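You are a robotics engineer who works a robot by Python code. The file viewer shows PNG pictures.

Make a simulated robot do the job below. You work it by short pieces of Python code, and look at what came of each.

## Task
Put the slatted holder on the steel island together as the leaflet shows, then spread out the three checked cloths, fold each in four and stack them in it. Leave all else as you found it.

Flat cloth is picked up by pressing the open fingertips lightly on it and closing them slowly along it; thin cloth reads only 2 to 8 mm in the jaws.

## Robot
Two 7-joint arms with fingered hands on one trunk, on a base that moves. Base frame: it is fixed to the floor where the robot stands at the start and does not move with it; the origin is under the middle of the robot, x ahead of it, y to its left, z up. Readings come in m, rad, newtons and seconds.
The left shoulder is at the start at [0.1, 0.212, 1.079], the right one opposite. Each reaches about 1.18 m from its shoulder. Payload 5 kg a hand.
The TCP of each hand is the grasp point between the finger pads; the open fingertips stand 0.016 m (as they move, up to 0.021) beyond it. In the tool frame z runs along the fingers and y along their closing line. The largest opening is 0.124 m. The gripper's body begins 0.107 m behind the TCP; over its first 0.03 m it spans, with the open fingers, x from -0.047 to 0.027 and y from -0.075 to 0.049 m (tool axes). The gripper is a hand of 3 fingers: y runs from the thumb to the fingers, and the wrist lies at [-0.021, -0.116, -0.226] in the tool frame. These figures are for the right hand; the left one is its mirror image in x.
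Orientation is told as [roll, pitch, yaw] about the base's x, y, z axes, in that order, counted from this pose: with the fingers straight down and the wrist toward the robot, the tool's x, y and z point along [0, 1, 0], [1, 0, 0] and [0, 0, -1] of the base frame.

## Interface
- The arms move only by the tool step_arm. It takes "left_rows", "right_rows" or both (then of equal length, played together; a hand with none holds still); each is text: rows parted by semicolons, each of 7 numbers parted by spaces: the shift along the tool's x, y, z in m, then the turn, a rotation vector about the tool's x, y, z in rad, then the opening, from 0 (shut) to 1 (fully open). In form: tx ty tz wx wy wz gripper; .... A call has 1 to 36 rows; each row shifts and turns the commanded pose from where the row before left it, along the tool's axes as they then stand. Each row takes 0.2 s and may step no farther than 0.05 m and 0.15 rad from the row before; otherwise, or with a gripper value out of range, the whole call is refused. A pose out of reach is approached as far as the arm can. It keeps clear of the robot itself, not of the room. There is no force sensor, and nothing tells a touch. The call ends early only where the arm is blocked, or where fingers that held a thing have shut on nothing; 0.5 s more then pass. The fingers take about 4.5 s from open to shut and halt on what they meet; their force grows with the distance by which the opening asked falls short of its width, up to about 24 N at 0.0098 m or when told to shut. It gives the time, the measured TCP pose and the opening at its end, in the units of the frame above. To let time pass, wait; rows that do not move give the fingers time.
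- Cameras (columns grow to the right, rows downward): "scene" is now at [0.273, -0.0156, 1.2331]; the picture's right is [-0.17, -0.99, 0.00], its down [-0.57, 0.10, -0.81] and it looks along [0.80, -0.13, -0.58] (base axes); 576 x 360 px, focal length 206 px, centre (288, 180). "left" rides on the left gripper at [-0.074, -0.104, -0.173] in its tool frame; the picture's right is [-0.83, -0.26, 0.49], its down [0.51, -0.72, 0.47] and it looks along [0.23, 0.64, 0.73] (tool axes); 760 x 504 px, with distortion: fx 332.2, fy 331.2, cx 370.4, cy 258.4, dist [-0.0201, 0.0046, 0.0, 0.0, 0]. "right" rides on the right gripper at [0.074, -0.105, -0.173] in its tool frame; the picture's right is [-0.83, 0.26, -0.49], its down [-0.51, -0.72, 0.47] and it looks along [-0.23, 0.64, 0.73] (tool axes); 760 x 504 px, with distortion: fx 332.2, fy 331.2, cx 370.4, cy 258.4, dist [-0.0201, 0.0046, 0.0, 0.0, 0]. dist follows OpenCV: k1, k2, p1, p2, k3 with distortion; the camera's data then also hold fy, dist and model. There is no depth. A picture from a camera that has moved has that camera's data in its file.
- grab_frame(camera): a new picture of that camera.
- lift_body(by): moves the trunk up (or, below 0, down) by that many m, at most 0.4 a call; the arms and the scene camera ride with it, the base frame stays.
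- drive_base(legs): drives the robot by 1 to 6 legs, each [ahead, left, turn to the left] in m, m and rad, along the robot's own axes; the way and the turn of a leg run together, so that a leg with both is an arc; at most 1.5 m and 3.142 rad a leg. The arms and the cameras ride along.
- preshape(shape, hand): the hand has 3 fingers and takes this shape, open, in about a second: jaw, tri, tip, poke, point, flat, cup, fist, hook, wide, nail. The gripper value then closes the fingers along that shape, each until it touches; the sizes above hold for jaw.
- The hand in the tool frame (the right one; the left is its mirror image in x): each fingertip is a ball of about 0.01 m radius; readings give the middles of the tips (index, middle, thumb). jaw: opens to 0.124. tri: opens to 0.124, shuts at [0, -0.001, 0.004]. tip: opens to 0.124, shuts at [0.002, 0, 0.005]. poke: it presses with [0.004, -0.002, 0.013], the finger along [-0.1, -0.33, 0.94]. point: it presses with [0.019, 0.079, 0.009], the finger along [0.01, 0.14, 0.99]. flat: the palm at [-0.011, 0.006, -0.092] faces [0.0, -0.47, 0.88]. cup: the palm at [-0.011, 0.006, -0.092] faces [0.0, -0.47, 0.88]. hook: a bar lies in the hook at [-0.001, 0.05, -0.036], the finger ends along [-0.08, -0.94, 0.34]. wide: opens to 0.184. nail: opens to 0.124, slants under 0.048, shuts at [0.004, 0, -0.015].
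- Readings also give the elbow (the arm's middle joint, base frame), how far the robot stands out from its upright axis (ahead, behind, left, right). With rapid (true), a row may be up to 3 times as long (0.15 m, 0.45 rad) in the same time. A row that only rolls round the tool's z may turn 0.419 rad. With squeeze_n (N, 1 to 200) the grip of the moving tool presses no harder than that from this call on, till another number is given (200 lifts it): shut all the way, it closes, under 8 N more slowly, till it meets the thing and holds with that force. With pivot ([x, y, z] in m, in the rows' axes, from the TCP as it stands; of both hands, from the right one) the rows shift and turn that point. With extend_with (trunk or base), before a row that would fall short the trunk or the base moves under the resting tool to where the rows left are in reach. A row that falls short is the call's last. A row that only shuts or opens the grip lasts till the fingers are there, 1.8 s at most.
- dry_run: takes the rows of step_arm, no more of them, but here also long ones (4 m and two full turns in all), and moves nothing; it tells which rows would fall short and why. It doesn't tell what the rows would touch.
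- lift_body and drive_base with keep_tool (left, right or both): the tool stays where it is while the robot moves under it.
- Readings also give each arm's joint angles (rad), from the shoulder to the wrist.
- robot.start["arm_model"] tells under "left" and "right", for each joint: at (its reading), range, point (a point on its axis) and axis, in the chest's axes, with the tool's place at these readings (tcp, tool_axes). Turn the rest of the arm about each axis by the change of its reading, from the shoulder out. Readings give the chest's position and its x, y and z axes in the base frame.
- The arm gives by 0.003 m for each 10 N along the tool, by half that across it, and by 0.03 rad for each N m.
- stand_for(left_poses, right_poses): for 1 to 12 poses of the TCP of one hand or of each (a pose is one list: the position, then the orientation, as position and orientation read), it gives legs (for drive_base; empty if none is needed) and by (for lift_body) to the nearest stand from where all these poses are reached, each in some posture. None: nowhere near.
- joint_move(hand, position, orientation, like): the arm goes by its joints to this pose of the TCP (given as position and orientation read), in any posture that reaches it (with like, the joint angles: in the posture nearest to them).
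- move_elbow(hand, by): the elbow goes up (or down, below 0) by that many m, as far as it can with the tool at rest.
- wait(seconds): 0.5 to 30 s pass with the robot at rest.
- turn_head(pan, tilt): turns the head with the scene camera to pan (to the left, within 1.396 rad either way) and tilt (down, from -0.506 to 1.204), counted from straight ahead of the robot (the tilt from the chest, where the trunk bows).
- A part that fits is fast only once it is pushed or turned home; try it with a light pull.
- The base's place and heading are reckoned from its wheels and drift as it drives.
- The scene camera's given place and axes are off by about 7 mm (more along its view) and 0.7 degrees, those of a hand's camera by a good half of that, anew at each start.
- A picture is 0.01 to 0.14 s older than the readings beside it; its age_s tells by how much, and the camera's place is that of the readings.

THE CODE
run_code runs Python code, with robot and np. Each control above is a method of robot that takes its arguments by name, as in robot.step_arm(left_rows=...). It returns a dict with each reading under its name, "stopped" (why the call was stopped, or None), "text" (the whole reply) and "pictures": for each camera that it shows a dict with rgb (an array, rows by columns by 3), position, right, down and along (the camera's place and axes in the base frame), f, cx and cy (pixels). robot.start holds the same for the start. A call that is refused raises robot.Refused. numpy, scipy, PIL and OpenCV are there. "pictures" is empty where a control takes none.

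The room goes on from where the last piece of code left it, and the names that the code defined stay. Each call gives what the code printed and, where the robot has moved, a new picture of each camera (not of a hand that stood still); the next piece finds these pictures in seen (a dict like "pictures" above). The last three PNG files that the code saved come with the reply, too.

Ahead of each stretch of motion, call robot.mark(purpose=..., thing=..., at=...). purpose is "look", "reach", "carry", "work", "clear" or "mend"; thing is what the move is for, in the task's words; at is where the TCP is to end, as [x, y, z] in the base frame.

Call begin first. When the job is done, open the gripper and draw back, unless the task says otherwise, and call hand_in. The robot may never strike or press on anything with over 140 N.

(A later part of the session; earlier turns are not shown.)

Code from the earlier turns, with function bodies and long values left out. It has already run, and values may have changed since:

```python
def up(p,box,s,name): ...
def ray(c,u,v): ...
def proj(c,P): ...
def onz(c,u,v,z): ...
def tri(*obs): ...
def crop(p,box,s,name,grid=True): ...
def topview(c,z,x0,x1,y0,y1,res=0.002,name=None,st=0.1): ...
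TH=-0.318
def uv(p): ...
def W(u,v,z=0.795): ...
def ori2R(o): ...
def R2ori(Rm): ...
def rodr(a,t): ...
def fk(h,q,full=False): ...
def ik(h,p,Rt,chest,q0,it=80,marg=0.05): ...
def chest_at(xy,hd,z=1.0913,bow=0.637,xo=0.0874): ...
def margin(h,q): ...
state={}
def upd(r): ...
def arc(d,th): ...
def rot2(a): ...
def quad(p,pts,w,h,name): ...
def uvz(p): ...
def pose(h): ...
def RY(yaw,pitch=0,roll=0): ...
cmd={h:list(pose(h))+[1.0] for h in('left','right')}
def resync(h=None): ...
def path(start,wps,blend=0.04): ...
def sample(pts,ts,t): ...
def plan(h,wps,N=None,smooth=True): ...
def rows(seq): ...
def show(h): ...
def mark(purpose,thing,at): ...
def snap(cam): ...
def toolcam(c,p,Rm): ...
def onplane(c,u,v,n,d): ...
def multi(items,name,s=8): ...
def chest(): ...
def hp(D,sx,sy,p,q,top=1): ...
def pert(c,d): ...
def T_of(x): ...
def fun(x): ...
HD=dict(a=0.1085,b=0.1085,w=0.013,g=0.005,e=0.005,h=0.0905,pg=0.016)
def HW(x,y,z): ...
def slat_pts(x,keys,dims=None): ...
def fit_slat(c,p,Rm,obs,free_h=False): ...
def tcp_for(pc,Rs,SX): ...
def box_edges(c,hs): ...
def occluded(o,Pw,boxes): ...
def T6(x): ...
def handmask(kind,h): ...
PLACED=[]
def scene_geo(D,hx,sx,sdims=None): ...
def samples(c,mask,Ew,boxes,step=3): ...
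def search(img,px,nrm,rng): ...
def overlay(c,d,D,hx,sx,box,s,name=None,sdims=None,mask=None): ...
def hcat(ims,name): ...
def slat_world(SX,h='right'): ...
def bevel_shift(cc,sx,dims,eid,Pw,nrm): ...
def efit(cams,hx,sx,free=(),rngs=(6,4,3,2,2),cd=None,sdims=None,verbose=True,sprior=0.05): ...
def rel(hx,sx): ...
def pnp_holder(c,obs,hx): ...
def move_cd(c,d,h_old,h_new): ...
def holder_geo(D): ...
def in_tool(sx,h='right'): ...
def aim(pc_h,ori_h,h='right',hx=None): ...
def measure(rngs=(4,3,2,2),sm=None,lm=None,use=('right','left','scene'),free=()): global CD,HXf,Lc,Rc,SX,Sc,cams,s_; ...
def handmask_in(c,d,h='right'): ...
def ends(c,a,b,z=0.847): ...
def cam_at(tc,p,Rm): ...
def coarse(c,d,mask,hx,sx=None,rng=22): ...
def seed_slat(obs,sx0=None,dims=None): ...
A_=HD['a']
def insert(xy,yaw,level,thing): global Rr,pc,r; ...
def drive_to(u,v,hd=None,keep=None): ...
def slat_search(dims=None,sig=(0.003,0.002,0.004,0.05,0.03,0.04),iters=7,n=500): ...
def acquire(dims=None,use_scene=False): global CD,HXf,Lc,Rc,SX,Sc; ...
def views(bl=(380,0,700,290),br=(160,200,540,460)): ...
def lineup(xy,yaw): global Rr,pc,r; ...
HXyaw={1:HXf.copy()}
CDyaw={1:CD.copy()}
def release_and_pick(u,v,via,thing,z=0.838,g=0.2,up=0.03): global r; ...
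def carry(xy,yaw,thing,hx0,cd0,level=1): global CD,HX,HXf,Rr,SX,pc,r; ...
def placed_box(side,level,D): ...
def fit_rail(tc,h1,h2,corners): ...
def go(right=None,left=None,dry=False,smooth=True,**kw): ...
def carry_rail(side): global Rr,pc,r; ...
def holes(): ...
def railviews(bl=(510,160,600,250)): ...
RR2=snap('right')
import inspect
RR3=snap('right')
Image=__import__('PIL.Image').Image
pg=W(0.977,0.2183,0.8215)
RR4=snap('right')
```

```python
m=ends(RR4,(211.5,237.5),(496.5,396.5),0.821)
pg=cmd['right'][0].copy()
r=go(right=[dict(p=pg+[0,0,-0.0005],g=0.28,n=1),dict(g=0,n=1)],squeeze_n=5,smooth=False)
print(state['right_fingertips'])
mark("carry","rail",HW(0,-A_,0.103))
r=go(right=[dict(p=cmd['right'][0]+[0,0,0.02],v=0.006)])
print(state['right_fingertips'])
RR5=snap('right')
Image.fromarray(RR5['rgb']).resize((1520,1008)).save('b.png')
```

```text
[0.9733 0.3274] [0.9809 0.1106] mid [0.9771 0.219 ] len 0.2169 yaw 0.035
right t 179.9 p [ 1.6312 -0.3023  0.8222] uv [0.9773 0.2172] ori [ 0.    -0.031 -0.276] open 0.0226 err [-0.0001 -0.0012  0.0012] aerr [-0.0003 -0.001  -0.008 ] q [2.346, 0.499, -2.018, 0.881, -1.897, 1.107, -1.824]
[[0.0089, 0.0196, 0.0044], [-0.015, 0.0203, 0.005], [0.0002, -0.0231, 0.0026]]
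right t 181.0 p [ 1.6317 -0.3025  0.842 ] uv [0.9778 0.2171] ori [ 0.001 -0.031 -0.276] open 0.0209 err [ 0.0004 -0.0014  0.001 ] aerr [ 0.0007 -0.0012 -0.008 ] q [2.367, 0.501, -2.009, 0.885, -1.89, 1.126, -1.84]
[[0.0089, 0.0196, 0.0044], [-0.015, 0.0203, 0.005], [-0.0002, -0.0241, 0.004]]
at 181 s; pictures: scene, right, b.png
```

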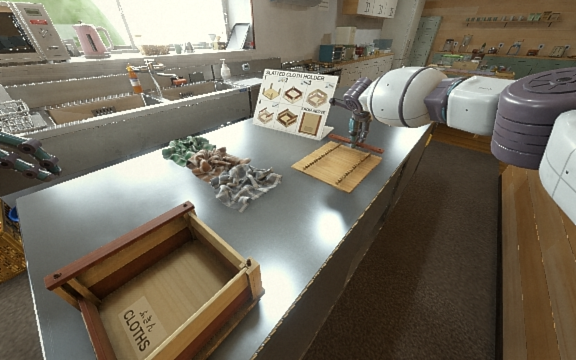

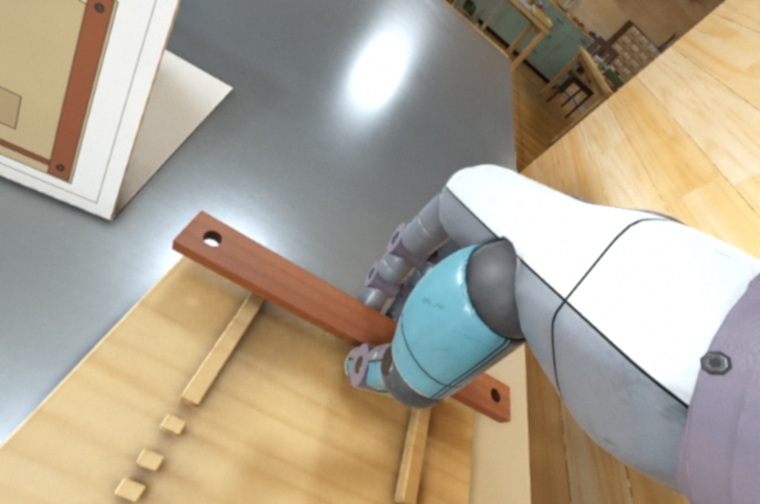

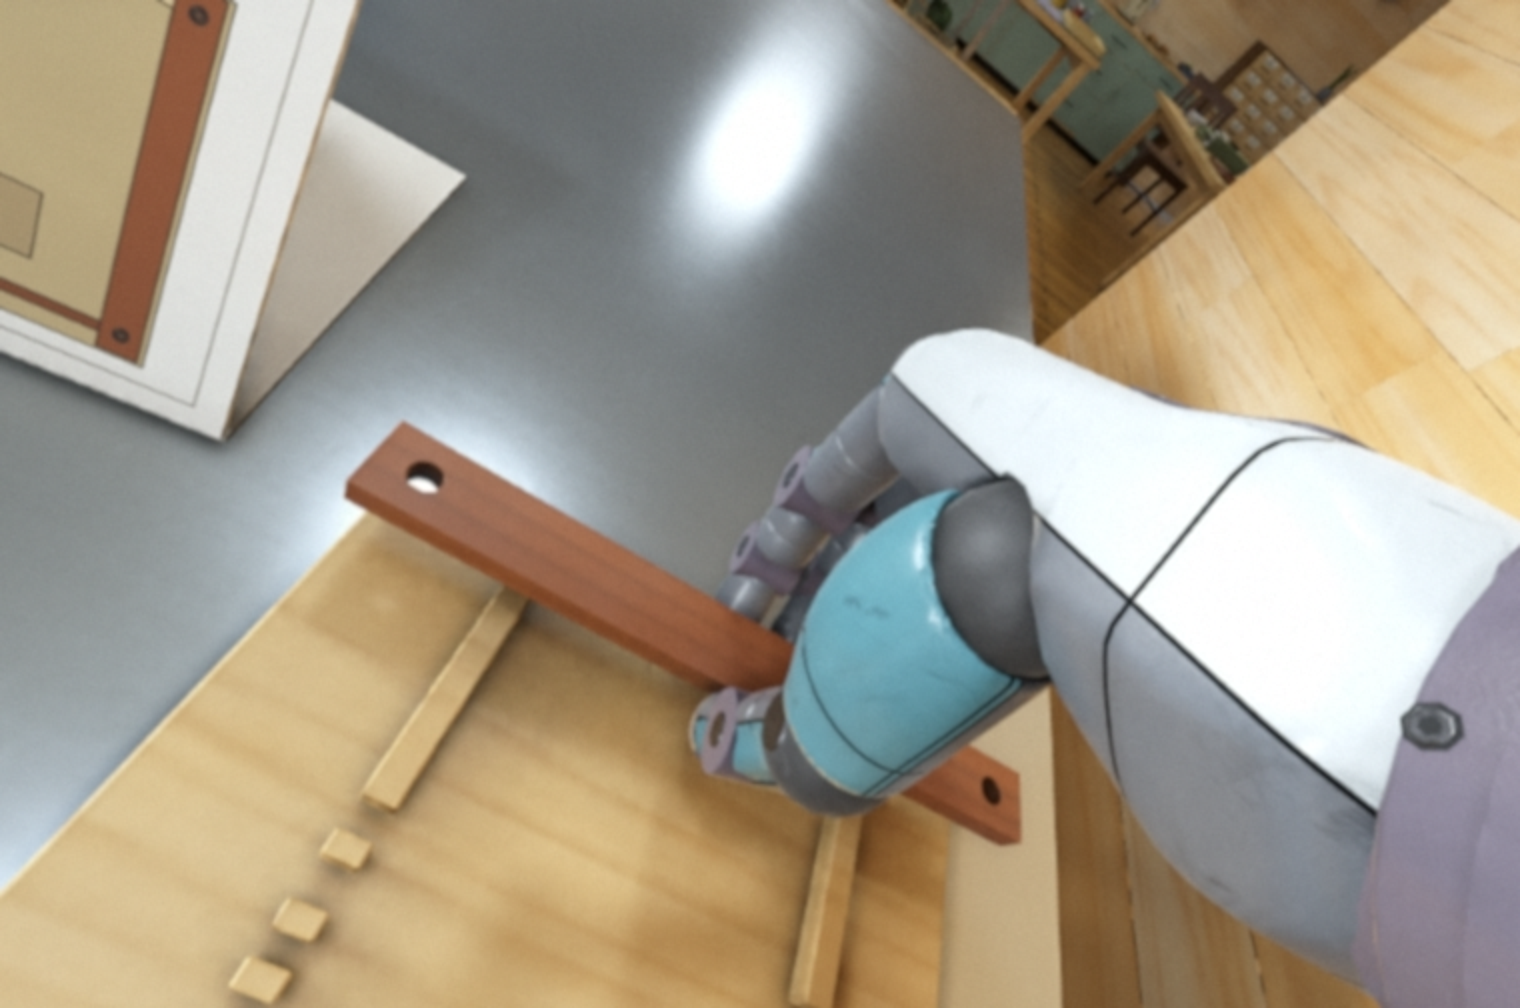

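```python
tc=toolcam(RR5,*pose('right'))
x=fit_rail(tc,(212,238),(495,394.8),[((1,-1,-1),(172.7,241.5)),((1,1,-1),(201.3,210.5)),((-1,-1,-1),(509.3,412)),((-1,1,-1),(509.3,386.5))])
SX=x[:6].copy()
HXf=HXyaw[-1].copy(); CD=CDyaw[-1].copy(); HX=np.r_[HXf[:3],HXf[5]]
print(HD)
ok=carry_rail(-1); print(ok)
if ok: holes(); railviews()
```

```text
[-0.0004 -0.0021  0.002  -0.0314  0.0695 -0.0469  0.2442  0.0224  0.0105] 3.3179955510390187
{'a': 0.1085, 'b': 0.1085, 'w': 0.012886718616792787, 'g': 0.004686454211822914, 'e': 0.005139185032357207, 'h': 0.09225320833859675, 'pg': 0.016, 'bp': 0.12561052934354483, 'bt': 0.01, 'L': 0.2466, 'T': 0.0257, 'H': 0.0098}
31 every row is in reach
right t 187.6 p [ 0.8216 -0.1772  0.9335] uv [0.1692 0.0829] ori [-0.07  0.03 -1.93] open 0.0202 err [0.0003 0.0019 0.0005] aerr [ 0.0002 -0.0004 -0.0009] q [2.635, 0.122, -1.752, 1.988, -0.661, 1.576, 0.956]
[[0.0089, 0.0196, 0.0044], [-0.0158, 0.0199, 0.0049], [-0.0001, -0.0223, 0.0041]]
coarse (np.float64(4.443327740770232), 1, 1) 195
coarse (np.float64(4.600330321702906), 0, 0) 288
coarse (np.float64(4.388857381412113), 0, 0) 94
search [ 0.0015 -0.0006  0.0048  0.0227  0.0157  0.0092]
n [266, 351, 122] rms 0.305 {'L': 0.2473, 'T': 0.0261, 'H': 0.01}
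holder [0.167  0.1925 0.8067] [0.0012 0.0001 0.0101]
[[ 0.     -0.     -0.      0.     -0.      0.    ]
 [ 0.0015 -0.0002  0.0009 -0.0053  0.015  -0.0065]
 [-0.0051  0.0015  0.002  -0.0133  0.0069 -0.0066]]
SX [0.0019 0.0003 0.006  0.0382 0.0068 0.0141]
slat in holder: centre [ 0.0026 -0.1097  0.1209] ori [-0.0637  0.066  -1.6387]
 bottom end [ 0.1251 -0.1172  0.1081]
 bottom end [-0.1205 -0.1016  0.1238]
True
 hole bottom [ 0.1103 -0.1163  0.1091]
 hole bottom [-0.1058 -0.1025  0.1229]
at 188 s; pictures: scene, right, a.png
```

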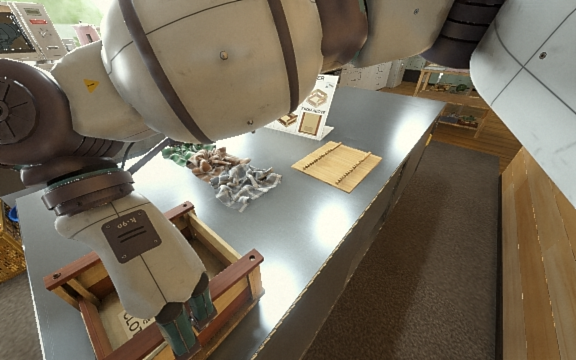

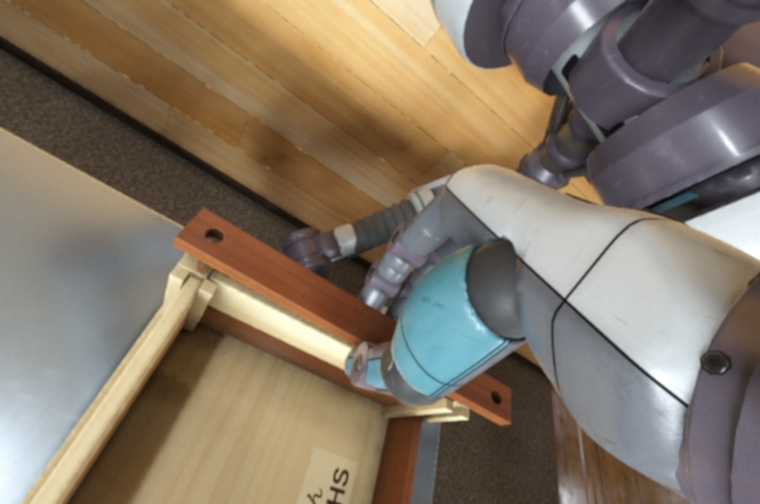

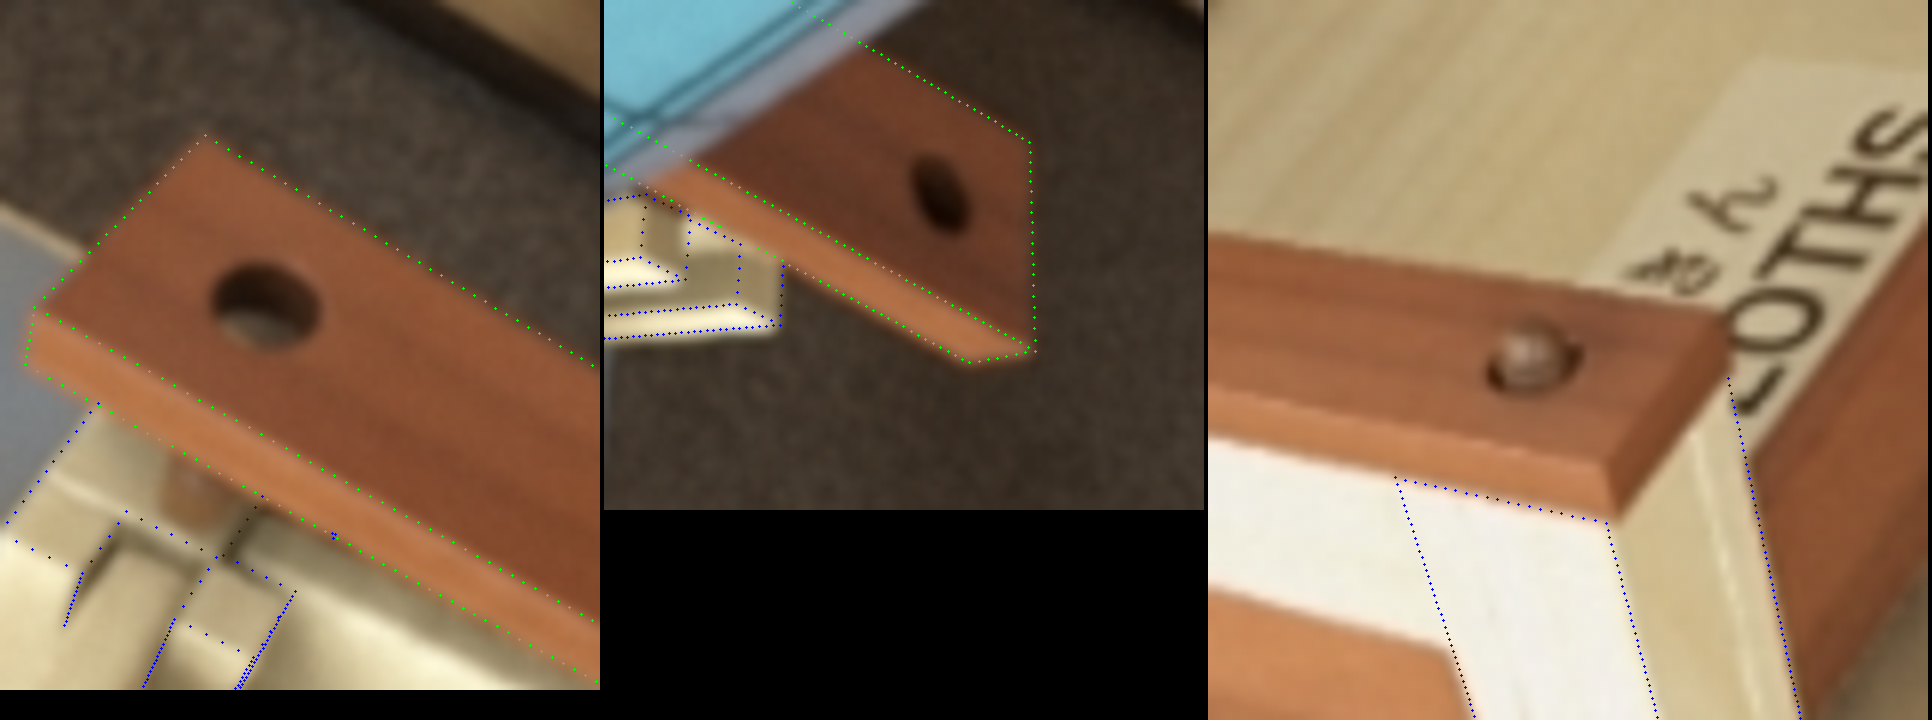

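```python
r=go(right=[dict(**aim([0,-A_,0.1175],[0,0,-np.pi/2]),n=3)],smooth=False)
pc,Rr=measure(); holes(); railviews((440,0,700,290)) if False else None
views((440,0,700,290))
```

```text
right t 188.6 p [ 0.8196 -0.1746  0.9303] uv [0.1665 0.0847] ori [-0.007 -0.033 -1.866] open 0.0202 err [0.0007 0.0022 0.0008] aerr [ 0.0039 -0.0018 -0.0024] q [2.637, 0.056, -1.768, 1.948, -0.653, 1.653, 0.942]
n [263, 348, 121] rms 0.303 {}
holder [0.1677 0.1919 0.8061] [0.0009 0.002  0.0082]
[[ 0.     -0.     -0.      0.     -0.      0.    ]
 [ 0.0034 -0.0002  0.0003 -0.0065  0.0171 -0.0084]
 [-0.0048  0.0023  0.0025 -0.0161  0.0067 -0.0076]]
SX [0.0021 0.0004 0.0059 0.0314 0.0067 0.0147]
slat in holder: centre [-0.0004 -0.1077  0.1183] ori [ 0.0021 -0.0023 -1.571 ]
 bottom end [ 0.123  -0.1077  0.1137]
 bottom end [-0.1236 -0.1077  0.1132]
 hole bottom [ 0.1082 -0.1077  0.1137]
 hole bottom [-0.1088 -0.1077  0.1132]
at 189 s; pictures: scene, right, v13.png
```

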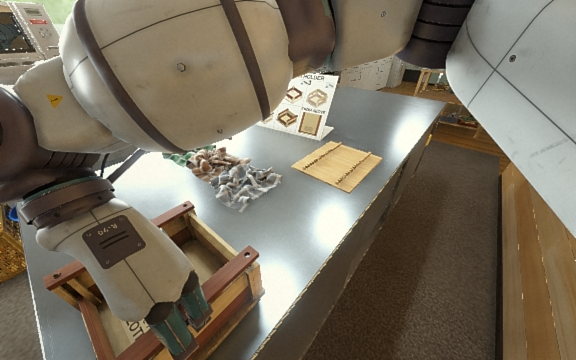

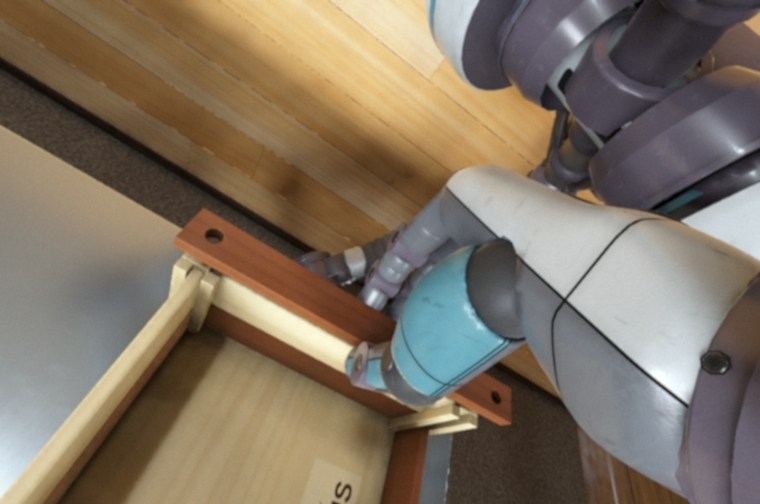

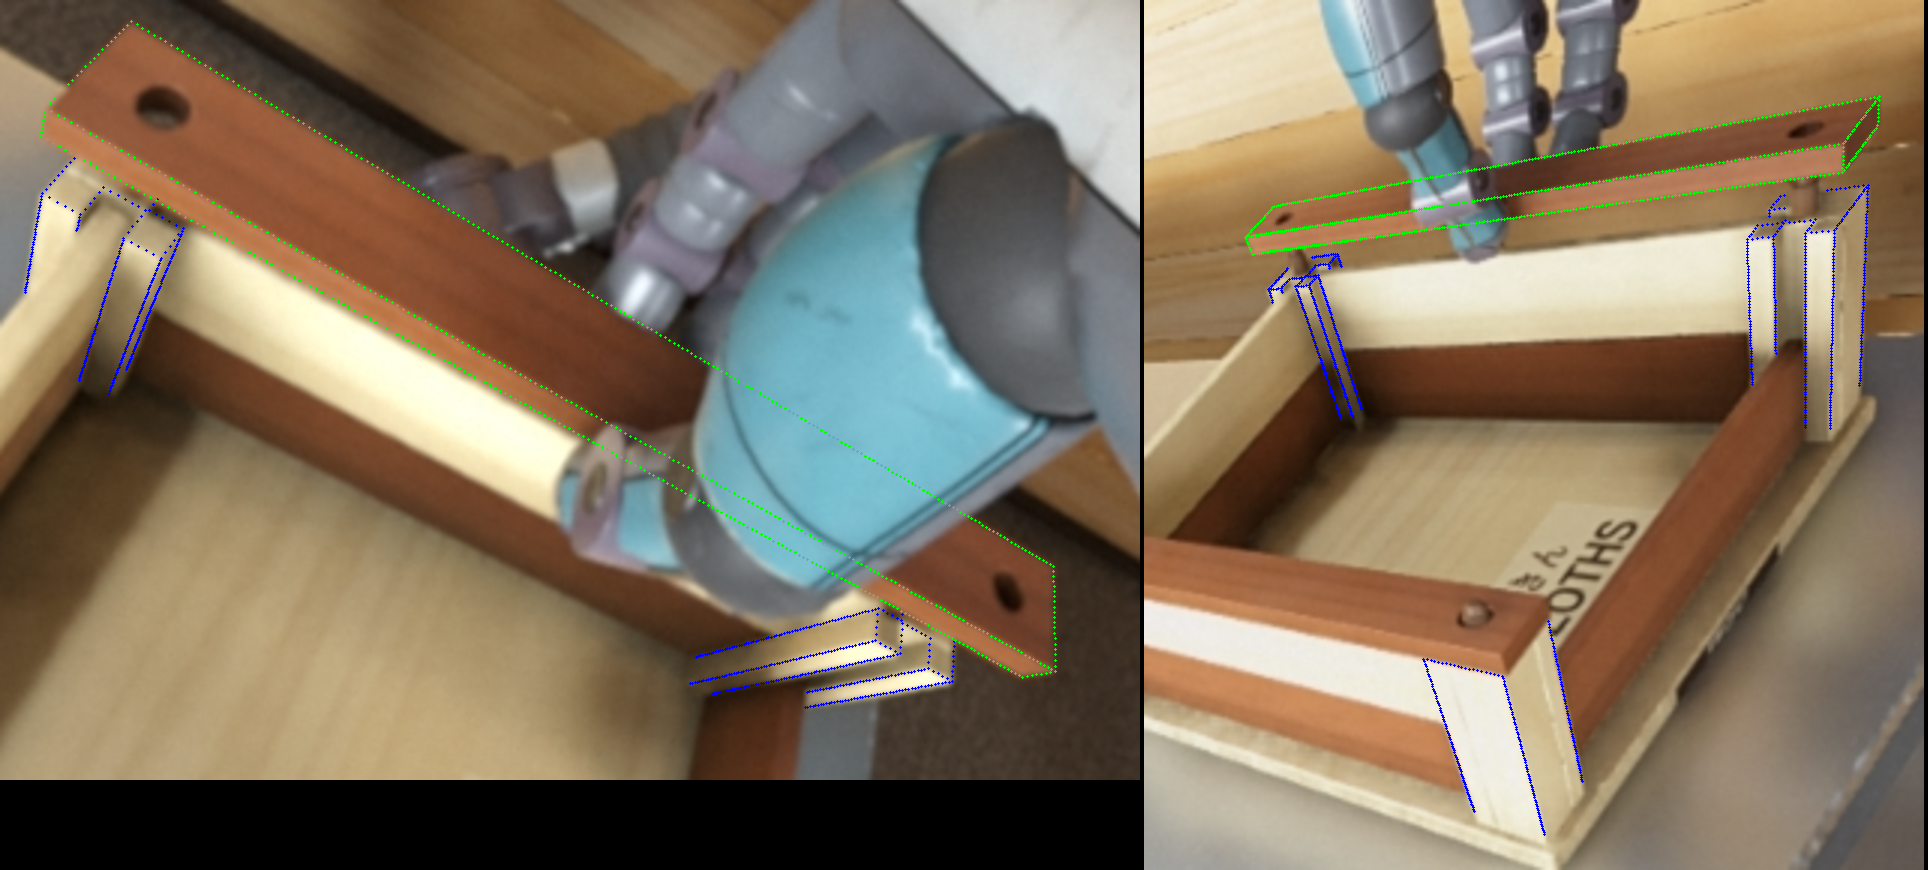

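```python
r=go(right=[dict(**aim([0,-A_,0.114],[0,0,-np.pi/2]),n=1),dict(**aim([0,-A_,0.1045],[0,0,-np.pi/2]),n=3)],smooth=False)
pc,Rr=measure(); holes(); views((440,0,700,290))
```

```text
right t 189.8 p [ 0.8199 -0.1756  0.9163] uv [0.1671 0.0838] ori [-0.007 -0.032 -1.868] open 0.0202 err [0.0009 0.0021 0.0007] aerr [ 0.0021 -0.0034 -0.0046] q [2.62, 0.052, -1.784, 1.955, -0.674, 1.635, 0.944]
n [236, 337, 119] rms 0.297 {}
holder [0.1675 0.192  0.8066] [-0.0005  0.0018  0.0094]
[[ 0.     -0.     -0.      0.     -0.      0.    ]
 [ 0.0028 -0.0001  0.0003 -0.0075  0.0168 -0.0073]
 [-0.0039  0.0025  0.0029 -0.0167  0.0077 -0.0058]]
SX [0.0017 0.0003 0.0055 0.0262 0.0091 0.0106]
slat in holder: centre [-0.     -0.1087  0.1041] ori [ 0.004 -0.005 -1.57 ]
 bottom end [ 0.1233 -0.1086  0.0997]
 bottom end [-0.1233 -0.1088  0.0987]
 hole bottom [ 0.1085 -0.1086  0.0996]
 hole bottom [-0.1085 -0.1088  0.0988]
at 190 s; pictures: scene, right, v14.png
```

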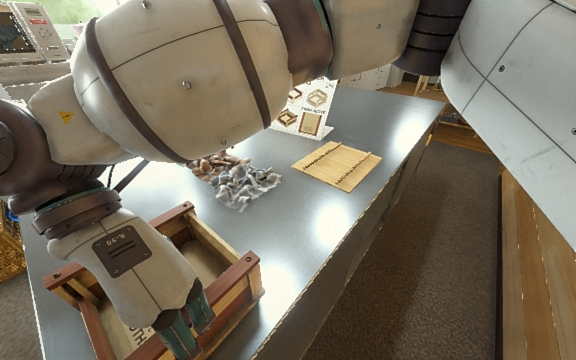

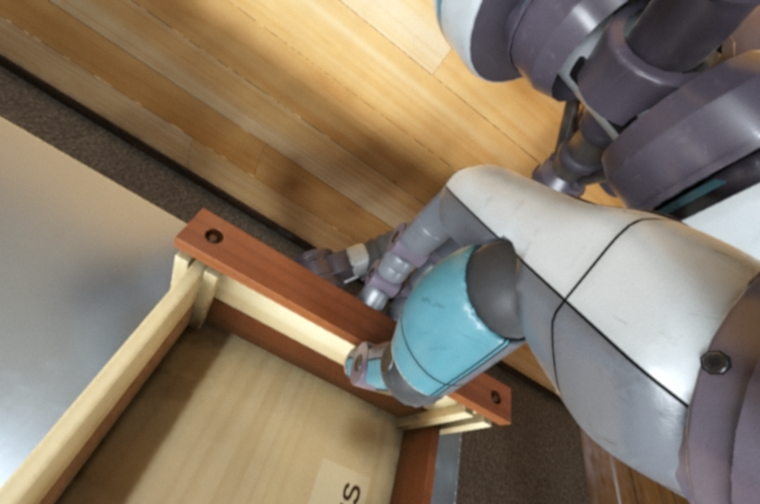

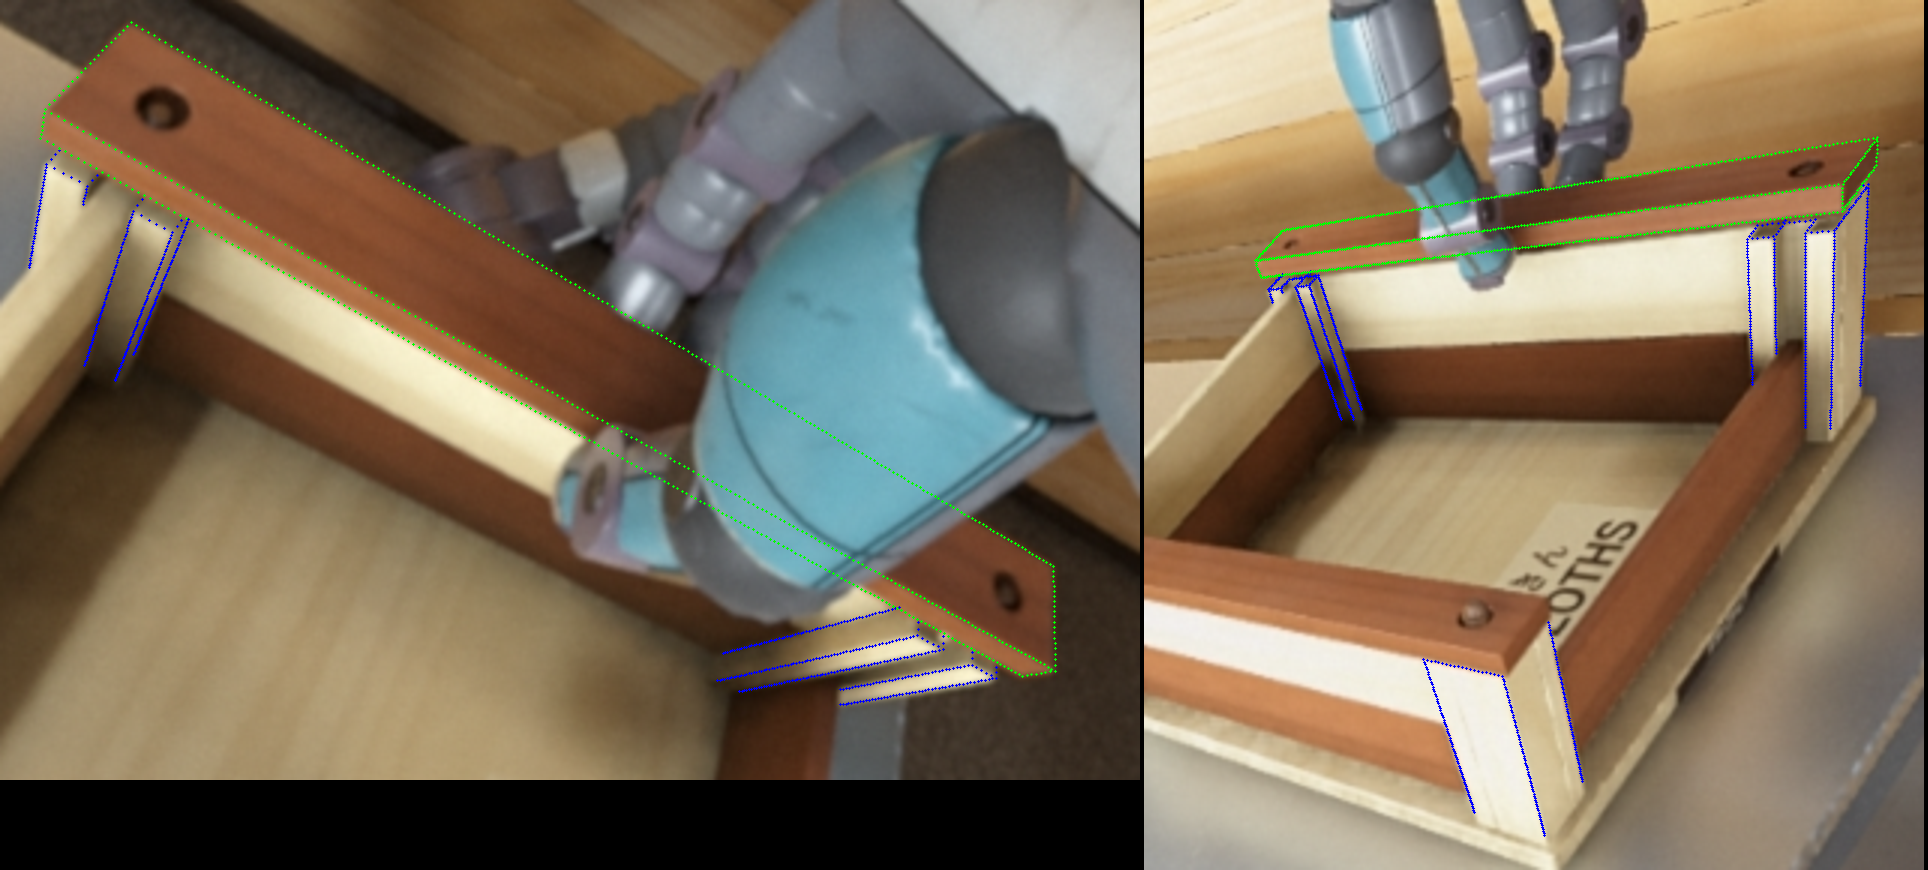

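```python
r=go(right=[dict(**aim([0,-A_,0.0955],[0,0,-np.pi/2]),n=3)],smooth=False)
pc,Rr=measure(); holes(); views((440,0,700,290))
```

```text
right t 190.7 p [ 0.8191 -0.1755  0.9092] uv [0.1663 0.0837] ori [-0.012 -0.024 -1.867] open 0.0204 err [0.0001 0.002  0.0021] aerr [ 0.0052 -0.0032 -0.0029] q [2.611, 0.052, -1.789, 1.96, -0.688, 1.621, 0.946]
n [221, 319, 124] rms 0.276 {}
holder [0.1673 0.1922 0.807 ] [-0.0001  0.0008  0.0108]
[[ 0.     -0.     -0.      0.     -0.      0.    ]
 [ 0.0017 -0.0001  0.0007 -0.0067  0.0155 -0.0059]
 [-0.0034  0.0021  0.0026 -0.0148  0.0078 -0.0039]]
SX [0.0017 0.0001 0.0049 0.0294 0.0124 0.011 ]
slat in holder: centre [-0.0007 -0.1087  0.0972] ori [ 0.0013  0.0056 -1.571 ]
 bottom end [ 0.1226 -0.1087  0.0925]
 bottom end [-0.124  -0.1086  0.0922]
 hole bottom [ 0.1078 -0.1087  0.0925]
 hole bottom [-0.1092 -0.1086  0.0922]
at 191 s; pictures: scene, right, v15.png
```

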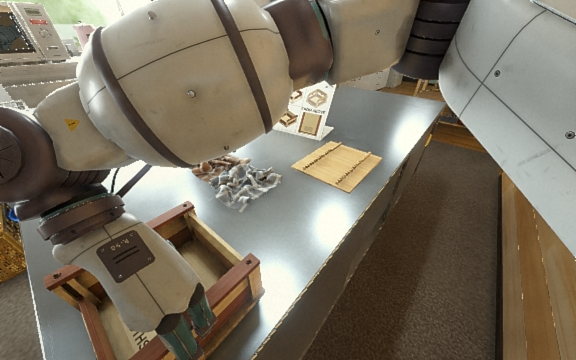

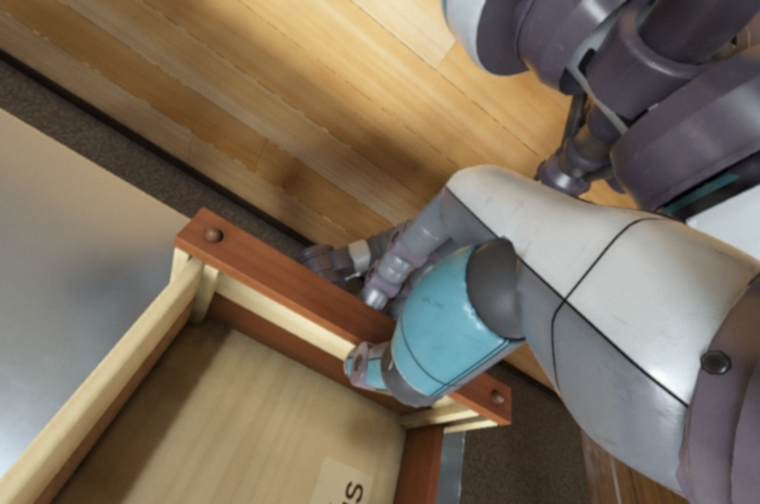

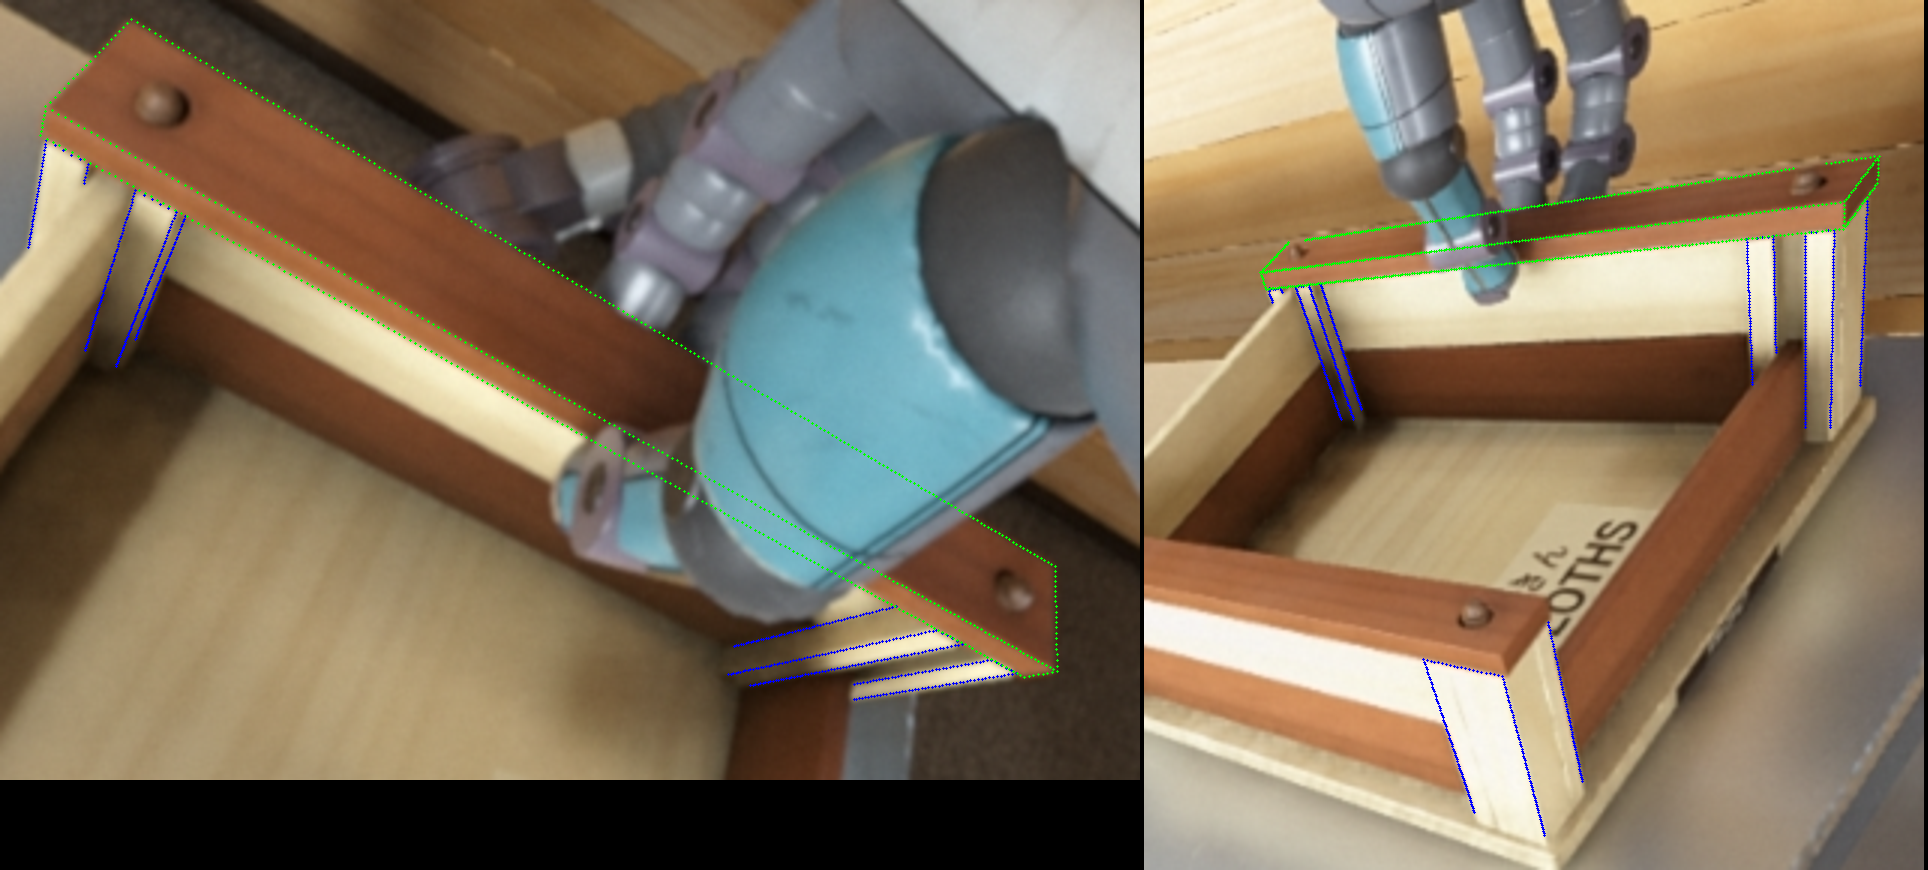

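```python
PLACED.append(('R',2))
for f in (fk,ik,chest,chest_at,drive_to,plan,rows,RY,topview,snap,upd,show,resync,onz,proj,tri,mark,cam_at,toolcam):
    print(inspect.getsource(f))
print({k:v for k,v in state.items() if k not in('pictures','text')})
print([j['range'] for j in robot.start['arm_model']['right']['joints']] if 'joints' in robot.start['arm_model']['right'] else robot.start['arm_model']['right'])
```

```text
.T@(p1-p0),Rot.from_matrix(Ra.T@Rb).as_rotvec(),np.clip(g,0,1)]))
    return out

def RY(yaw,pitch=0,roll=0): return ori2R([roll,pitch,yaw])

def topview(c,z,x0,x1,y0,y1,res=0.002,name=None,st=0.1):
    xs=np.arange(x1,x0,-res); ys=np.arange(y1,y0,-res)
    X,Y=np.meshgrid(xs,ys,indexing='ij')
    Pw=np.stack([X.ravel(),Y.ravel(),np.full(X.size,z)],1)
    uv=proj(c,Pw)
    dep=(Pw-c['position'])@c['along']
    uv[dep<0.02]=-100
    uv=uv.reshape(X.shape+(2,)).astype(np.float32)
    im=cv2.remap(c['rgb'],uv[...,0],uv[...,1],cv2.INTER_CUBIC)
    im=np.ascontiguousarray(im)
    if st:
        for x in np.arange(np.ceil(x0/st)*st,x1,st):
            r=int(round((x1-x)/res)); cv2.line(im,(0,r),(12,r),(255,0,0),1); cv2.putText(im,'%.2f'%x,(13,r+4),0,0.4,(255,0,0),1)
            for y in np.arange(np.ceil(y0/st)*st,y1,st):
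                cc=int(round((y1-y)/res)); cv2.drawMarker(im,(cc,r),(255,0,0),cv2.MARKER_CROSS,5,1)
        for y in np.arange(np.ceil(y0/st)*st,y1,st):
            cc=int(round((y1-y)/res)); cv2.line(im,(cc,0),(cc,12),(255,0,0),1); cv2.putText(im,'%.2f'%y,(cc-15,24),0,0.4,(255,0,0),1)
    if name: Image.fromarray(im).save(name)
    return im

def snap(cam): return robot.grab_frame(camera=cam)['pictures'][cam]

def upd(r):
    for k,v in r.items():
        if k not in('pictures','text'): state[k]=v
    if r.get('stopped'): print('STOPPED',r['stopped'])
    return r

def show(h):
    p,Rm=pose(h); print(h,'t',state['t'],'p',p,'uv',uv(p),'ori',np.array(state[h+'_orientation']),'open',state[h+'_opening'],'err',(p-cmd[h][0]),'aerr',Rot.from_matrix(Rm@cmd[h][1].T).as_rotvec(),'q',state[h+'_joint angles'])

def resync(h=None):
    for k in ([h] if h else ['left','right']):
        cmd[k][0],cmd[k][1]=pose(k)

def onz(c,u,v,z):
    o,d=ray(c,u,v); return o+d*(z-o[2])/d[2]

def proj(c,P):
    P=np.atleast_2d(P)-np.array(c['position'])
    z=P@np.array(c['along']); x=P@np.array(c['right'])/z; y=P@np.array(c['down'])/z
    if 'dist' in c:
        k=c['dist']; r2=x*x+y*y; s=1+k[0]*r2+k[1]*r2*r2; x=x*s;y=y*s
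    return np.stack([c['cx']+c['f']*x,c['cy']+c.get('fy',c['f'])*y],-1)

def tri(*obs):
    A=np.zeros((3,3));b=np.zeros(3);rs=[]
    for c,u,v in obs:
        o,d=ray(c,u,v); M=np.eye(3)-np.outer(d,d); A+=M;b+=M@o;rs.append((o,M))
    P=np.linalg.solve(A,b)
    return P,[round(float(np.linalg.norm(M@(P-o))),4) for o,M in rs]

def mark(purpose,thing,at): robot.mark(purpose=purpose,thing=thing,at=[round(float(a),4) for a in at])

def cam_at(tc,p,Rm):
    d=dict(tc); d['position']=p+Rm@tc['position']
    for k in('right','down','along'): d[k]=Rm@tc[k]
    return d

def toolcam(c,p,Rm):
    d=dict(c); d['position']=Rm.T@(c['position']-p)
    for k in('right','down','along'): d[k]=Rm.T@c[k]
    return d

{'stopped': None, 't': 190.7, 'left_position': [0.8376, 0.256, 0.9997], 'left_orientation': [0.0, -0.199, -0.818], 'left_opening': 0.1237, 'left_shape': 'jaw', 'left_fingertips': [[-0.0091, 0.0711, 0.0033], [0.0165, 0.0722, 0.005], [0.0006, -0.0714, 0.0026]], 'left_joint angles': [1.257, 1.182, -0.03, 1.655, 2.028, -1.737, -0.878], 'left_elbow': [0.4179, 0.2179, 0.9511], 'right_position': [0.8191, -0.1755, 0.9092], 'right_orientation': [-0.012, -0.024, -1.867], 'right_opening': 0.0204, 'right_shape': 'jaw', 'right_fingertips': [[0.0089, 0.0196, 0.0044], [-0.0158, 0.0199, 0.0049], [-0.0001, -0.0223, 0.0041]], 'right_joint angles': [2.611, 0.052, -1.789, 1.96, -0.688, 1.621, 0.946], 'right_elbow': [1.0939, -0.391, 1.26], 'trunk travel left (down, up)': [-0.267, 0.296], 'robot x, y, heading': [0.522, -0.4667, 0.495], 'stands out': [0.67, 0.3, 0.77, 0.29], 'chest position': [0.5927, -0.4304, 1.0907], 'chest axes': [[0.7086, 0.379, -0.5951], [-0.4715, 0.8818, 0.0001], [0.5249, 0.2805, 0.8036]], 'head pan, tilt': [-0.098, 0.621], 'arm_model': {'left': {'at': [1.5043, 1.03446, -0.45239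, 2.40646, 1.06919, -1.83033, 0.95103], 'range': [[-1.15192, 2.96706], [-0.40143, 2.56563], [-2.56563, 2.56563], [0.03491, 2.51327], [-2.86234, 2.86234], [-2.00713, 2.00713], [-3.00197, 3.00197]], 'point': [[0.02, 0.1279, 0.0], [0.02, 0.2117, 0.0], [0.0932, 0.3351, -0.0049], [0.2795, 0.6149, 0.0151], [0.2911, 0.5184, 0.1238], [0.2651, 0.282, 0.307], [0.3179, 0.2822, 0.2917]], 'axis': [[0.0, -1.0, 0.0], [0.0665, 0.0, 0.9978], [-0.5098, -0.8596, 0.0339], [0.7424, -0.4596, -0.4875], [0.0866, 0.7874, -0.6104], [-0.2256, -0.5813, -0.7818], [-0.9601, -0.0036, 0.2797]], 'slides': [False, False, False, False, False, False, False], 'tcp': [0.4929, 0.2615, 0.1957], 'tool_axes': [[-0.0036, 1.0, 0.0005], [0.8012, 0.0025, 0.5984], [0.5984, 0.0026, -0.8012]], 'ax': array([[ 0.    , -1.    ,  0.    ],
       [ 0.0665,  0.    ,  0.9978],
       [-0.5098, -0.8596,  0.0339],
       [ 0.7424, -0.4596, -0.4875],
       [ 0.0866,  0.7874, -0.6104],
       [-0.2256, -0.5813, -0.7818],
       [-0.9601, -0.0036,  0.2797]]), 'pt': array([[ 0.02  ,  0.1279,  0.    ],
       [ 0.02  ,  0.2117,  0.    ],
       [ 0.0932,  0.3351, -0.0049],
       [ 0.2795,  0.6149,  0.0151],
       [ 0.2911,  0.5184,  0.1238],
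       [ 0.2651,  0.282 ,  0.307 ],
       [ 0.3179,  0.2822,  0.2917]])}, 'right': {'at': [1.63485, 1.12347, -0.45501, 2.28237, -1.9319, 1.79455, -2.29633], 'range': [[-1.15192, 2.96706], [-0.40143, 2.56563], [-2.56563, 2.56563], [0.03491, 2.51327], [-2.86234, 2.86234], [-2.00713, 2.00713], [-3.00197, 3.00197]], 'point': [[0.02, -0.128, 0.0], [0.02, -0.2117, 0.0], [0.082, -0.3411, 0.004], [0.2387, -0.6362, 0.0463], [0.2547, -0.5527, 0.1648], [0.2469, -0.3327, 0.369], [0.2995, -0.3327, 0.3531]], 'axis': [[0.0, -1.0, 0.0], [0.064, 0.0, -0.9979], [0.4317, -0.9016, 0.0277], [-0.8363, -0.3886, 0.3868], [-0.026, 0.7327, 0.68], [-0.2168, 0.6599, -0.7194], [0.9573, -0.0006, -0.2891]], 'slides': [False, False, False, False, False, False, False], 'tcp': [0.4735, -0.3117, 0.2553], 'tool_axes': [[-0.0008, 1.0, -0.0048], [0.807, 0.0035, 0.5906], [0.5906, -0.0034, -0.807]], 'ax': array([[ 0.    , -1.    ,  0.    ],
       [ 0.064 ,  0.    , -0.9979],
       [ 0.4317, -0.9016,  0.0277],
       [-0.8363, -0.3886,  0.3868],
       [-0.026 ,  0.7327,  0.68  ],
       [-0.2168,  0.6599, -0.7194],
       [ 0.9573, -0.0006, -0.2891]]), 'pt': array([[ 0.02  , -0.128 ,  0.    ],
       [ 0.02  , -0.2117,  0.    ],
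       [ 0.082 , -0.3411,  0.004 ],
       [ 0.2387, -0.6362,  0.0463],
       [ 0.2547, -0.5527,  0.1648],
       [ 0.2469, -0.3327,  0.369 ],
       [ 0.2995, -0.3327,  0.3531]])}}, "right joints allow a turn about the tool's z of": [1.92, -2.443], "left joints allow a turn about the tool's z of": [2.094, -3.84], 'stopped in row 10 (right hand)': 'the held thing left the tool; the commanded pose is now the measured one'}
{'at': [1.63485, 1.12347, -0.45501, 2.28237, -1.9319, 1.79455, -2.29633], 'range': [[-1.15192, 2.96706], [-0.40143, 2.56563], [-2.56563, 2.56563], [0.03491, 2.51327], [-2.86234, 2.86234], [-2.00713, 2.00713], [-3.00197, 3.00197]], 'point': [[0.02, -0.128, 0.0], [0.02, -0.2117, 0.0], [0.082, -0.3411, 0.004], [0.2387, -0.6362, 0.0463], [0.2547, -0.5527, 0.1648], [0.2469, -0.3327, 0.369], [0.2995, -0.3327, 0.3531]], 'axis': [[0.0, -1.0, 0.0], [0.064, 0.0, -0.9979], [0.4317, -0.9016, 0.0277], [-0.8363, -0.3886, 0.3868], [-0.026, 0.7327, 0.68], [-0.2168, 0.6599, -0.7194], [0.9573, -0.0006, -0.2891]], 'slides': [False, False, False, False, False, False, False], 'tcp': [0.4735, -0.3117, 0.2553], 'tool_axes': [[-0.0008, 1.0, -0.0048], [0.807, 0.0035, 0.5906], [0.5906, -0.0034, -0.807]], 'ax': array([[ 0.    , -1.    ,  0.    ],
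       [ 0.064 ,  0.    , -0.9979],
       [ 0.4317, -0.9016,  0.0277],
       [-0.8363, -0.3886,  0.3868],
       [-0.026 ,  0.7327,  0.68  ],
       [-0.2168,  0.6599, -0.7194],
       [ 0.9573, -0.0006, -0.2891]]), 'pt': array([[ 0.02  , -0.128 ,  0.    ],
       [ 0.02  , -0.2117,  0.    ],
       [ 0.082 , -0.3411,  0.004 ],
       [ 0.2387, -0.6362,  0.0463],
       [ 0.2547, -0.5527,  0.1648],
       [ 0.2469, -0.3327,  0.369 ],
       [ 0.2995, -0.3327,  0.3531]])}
at 191 s; pictures: none, as the robot has not moved
```

```python
for k in ['stopped in row 10 (right hand)']: state.pop(k,None)
```

```text
at 191 s; pictures: none, as the robot has not moved
```

```python
import time
t0=time.time()
ch0=chest_at((0,0),0)
seeds=[[1.63,1.12,-0.455,2.28,-1.93,1.79,-2.3],[2.35,0.5,-2.0,0.9,-1.9,1.1,-1.8],[2.6,0.05,-1.8,1.96,-0.69,1.62,0.95],[2.0,0.8,-1.0,1.8,-1.5,1.5,-1.0],[2.5,0.7,-1.2,2.0,-1.2,1.7,-2.5]]
def reach(h,p,Rt,ch,seeds=seeds):
    for s in seeds:
        if h=='left': s=np.array(s)*[1,1,1,1,-1,-1,-1]
        q,e,el=ik(h,p,Rt,ch,s,it=50,marg=0.08)
        if e<1e-3: return q
    return None
xs=np.arange(0.35,1.26,0.1)
print('x   ',' '.join('%4.2f'%x for x in xs))
for z in (0.815,1.15):
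  for pit in (0,-0.5):
    for yaw in (-1.57,0,0.8,1.57,2.4):
        line=[]
        for y in (-0.2,0.1):
            line.append(''.join('#' if reach('right',[x,y,z],RY(yaw,pit),ch0) is not None else '.' for x in xs))
        print(z,pit,yaw,line)
    if time.time()-t0>100: break
print(time.time()-t0)
```

```text
x    0.35 0.45 0.55 0.65 0.75 0.85 0.95 1.05 1.15 1.25
0.815 0 -1.57 ['..#####...', '######....']
0.815 0 0 ['...#####..', '..######..']
0.815 0 0.8 ['..##.###..', '..######..']
0.815 0 1.57 ['...####...', '.######...']
0.815 0 2.4 ['.#####....', '######....']
0.815 -0.5 -1.57 ['.######...', '..........']
0.815 -0.5 0 ['.......##.', '..#######.']
0.815 -0.5 0.8 ['...#####..', '...#####..']
0.815 -0.5 1.57 ['.######...', '.######...']
0.815 -0.5 2.4 ['#####.....', '#####.....']
1.15 0 -1.57 ['......#...', '..........']
1.15 0 0 ['..######..', '#######...']
1.15 0 0.8 ['.###.##...', '#######...']
1.15 0 1.57 ['#######...', '######....']
1.15 0 2.4 ['#####.....', '#####.....']
1.15 -0.5 -1.57 ['..........', '..........']
1.15 -0.5 0 ['...######.', '..#######.']
1.15 -0.5 0.8 ['..#..###..', '..######..']
1.15 -0.5 1.57 ['#######...', '.######...']
1.15 -0.5 2.4 ['####......', '#####.....']
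13.253055810928345
at 191 s; pictures: none, as the robot has not moved
```

```python
def REL(x,y,z):
    bx,by,h=state['robot x, y, heading']; d=rot2(h)@np.array([x,y]); return np.array([bx+d[0],by+d[1],z])
def HDG(): return state['robot x, y, heading'][2]
p0=cmd['right'][0].copy()
wr=[dict(g=0.34,n=3),dict(p=p0+[0,0,0.04],g=0.36,v=0.015),dict(p=p0+[0.03,0,0.09],g=0.5,v=0.03),dict(p=REL(0.70,-0.16,1.0),R=RY(HDG()+0.25,0.0),g=0.6,w=0.14)]
wl=[dict(n=6),dict(p=REL(0.70,0.20,1.0),R=RY(HDG()-0.25,0.0),g=0.6)]
d=go(right=wr,left=wl,dry=True)
print(d['text'])
```

```text
27 every row is in reach
every row is in reach
left fingertips at the last pose, as now bent (base frame): [[1.114, 0.051, 0.996], [1.109, 0.076, 0.995], [0.973, 0.025, 0.998]]
right fingertips at the last pose, as now bent (base frame): [[1.222, -0.256, 0.995], [1.239, -0.273, 0.995], [1.196, -0.291, 0.996]]
at 191 s; pictures: scene
```

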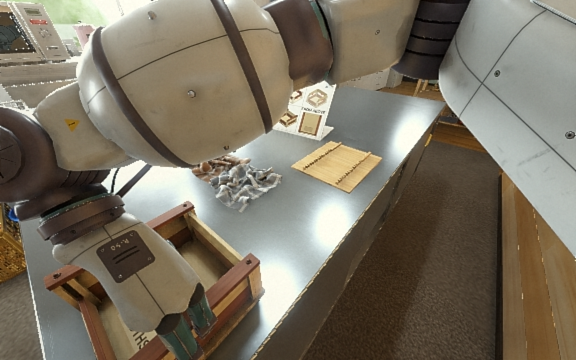

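```python
wl=[dict(n=14),dict(p=REL(0.70,0.20,1.0),R=RY(HDG()-0.25,0.0),g=0.6,n=13)]
mark("clear","rail",wr[-1]['p'])
r=go(right=wr,left=wl)
print(state['left_elbow'],state['right_elbow'],state['stands out'])
```

```text
right t 197.9 p [ 1.2131 -0.2748  1.0005] uv [0.5716 0.1126] ori [0.    0.    0.738] open 0.0756 err [-0.0009  0.0002  0.0005] aerr [ 0.     0.    -0.007] q [2.573, 0.977, -1.663, 2.107, -1.801, 1.244, -2.192]
left t 197.9 p [1.0431 0.0424 0.9991] uv [0.3109 0.3607] ori [ 0.004 -0.002  0.246] open 0.0748 err [ 0.0001  0.0006 -0.0009] aerr [ 0.0044 -0.001   0.001 ] q [1.735, 0.826, -0.609, 2.107, 1.084, -1.768, 0.665]
[0.6259, 0.211, 0.9499] [1.1299, -0.8102, 1.1821] [0.8, 0.3, 0.65, 0.67]
at 198 s; pictures: scene, right, left
```

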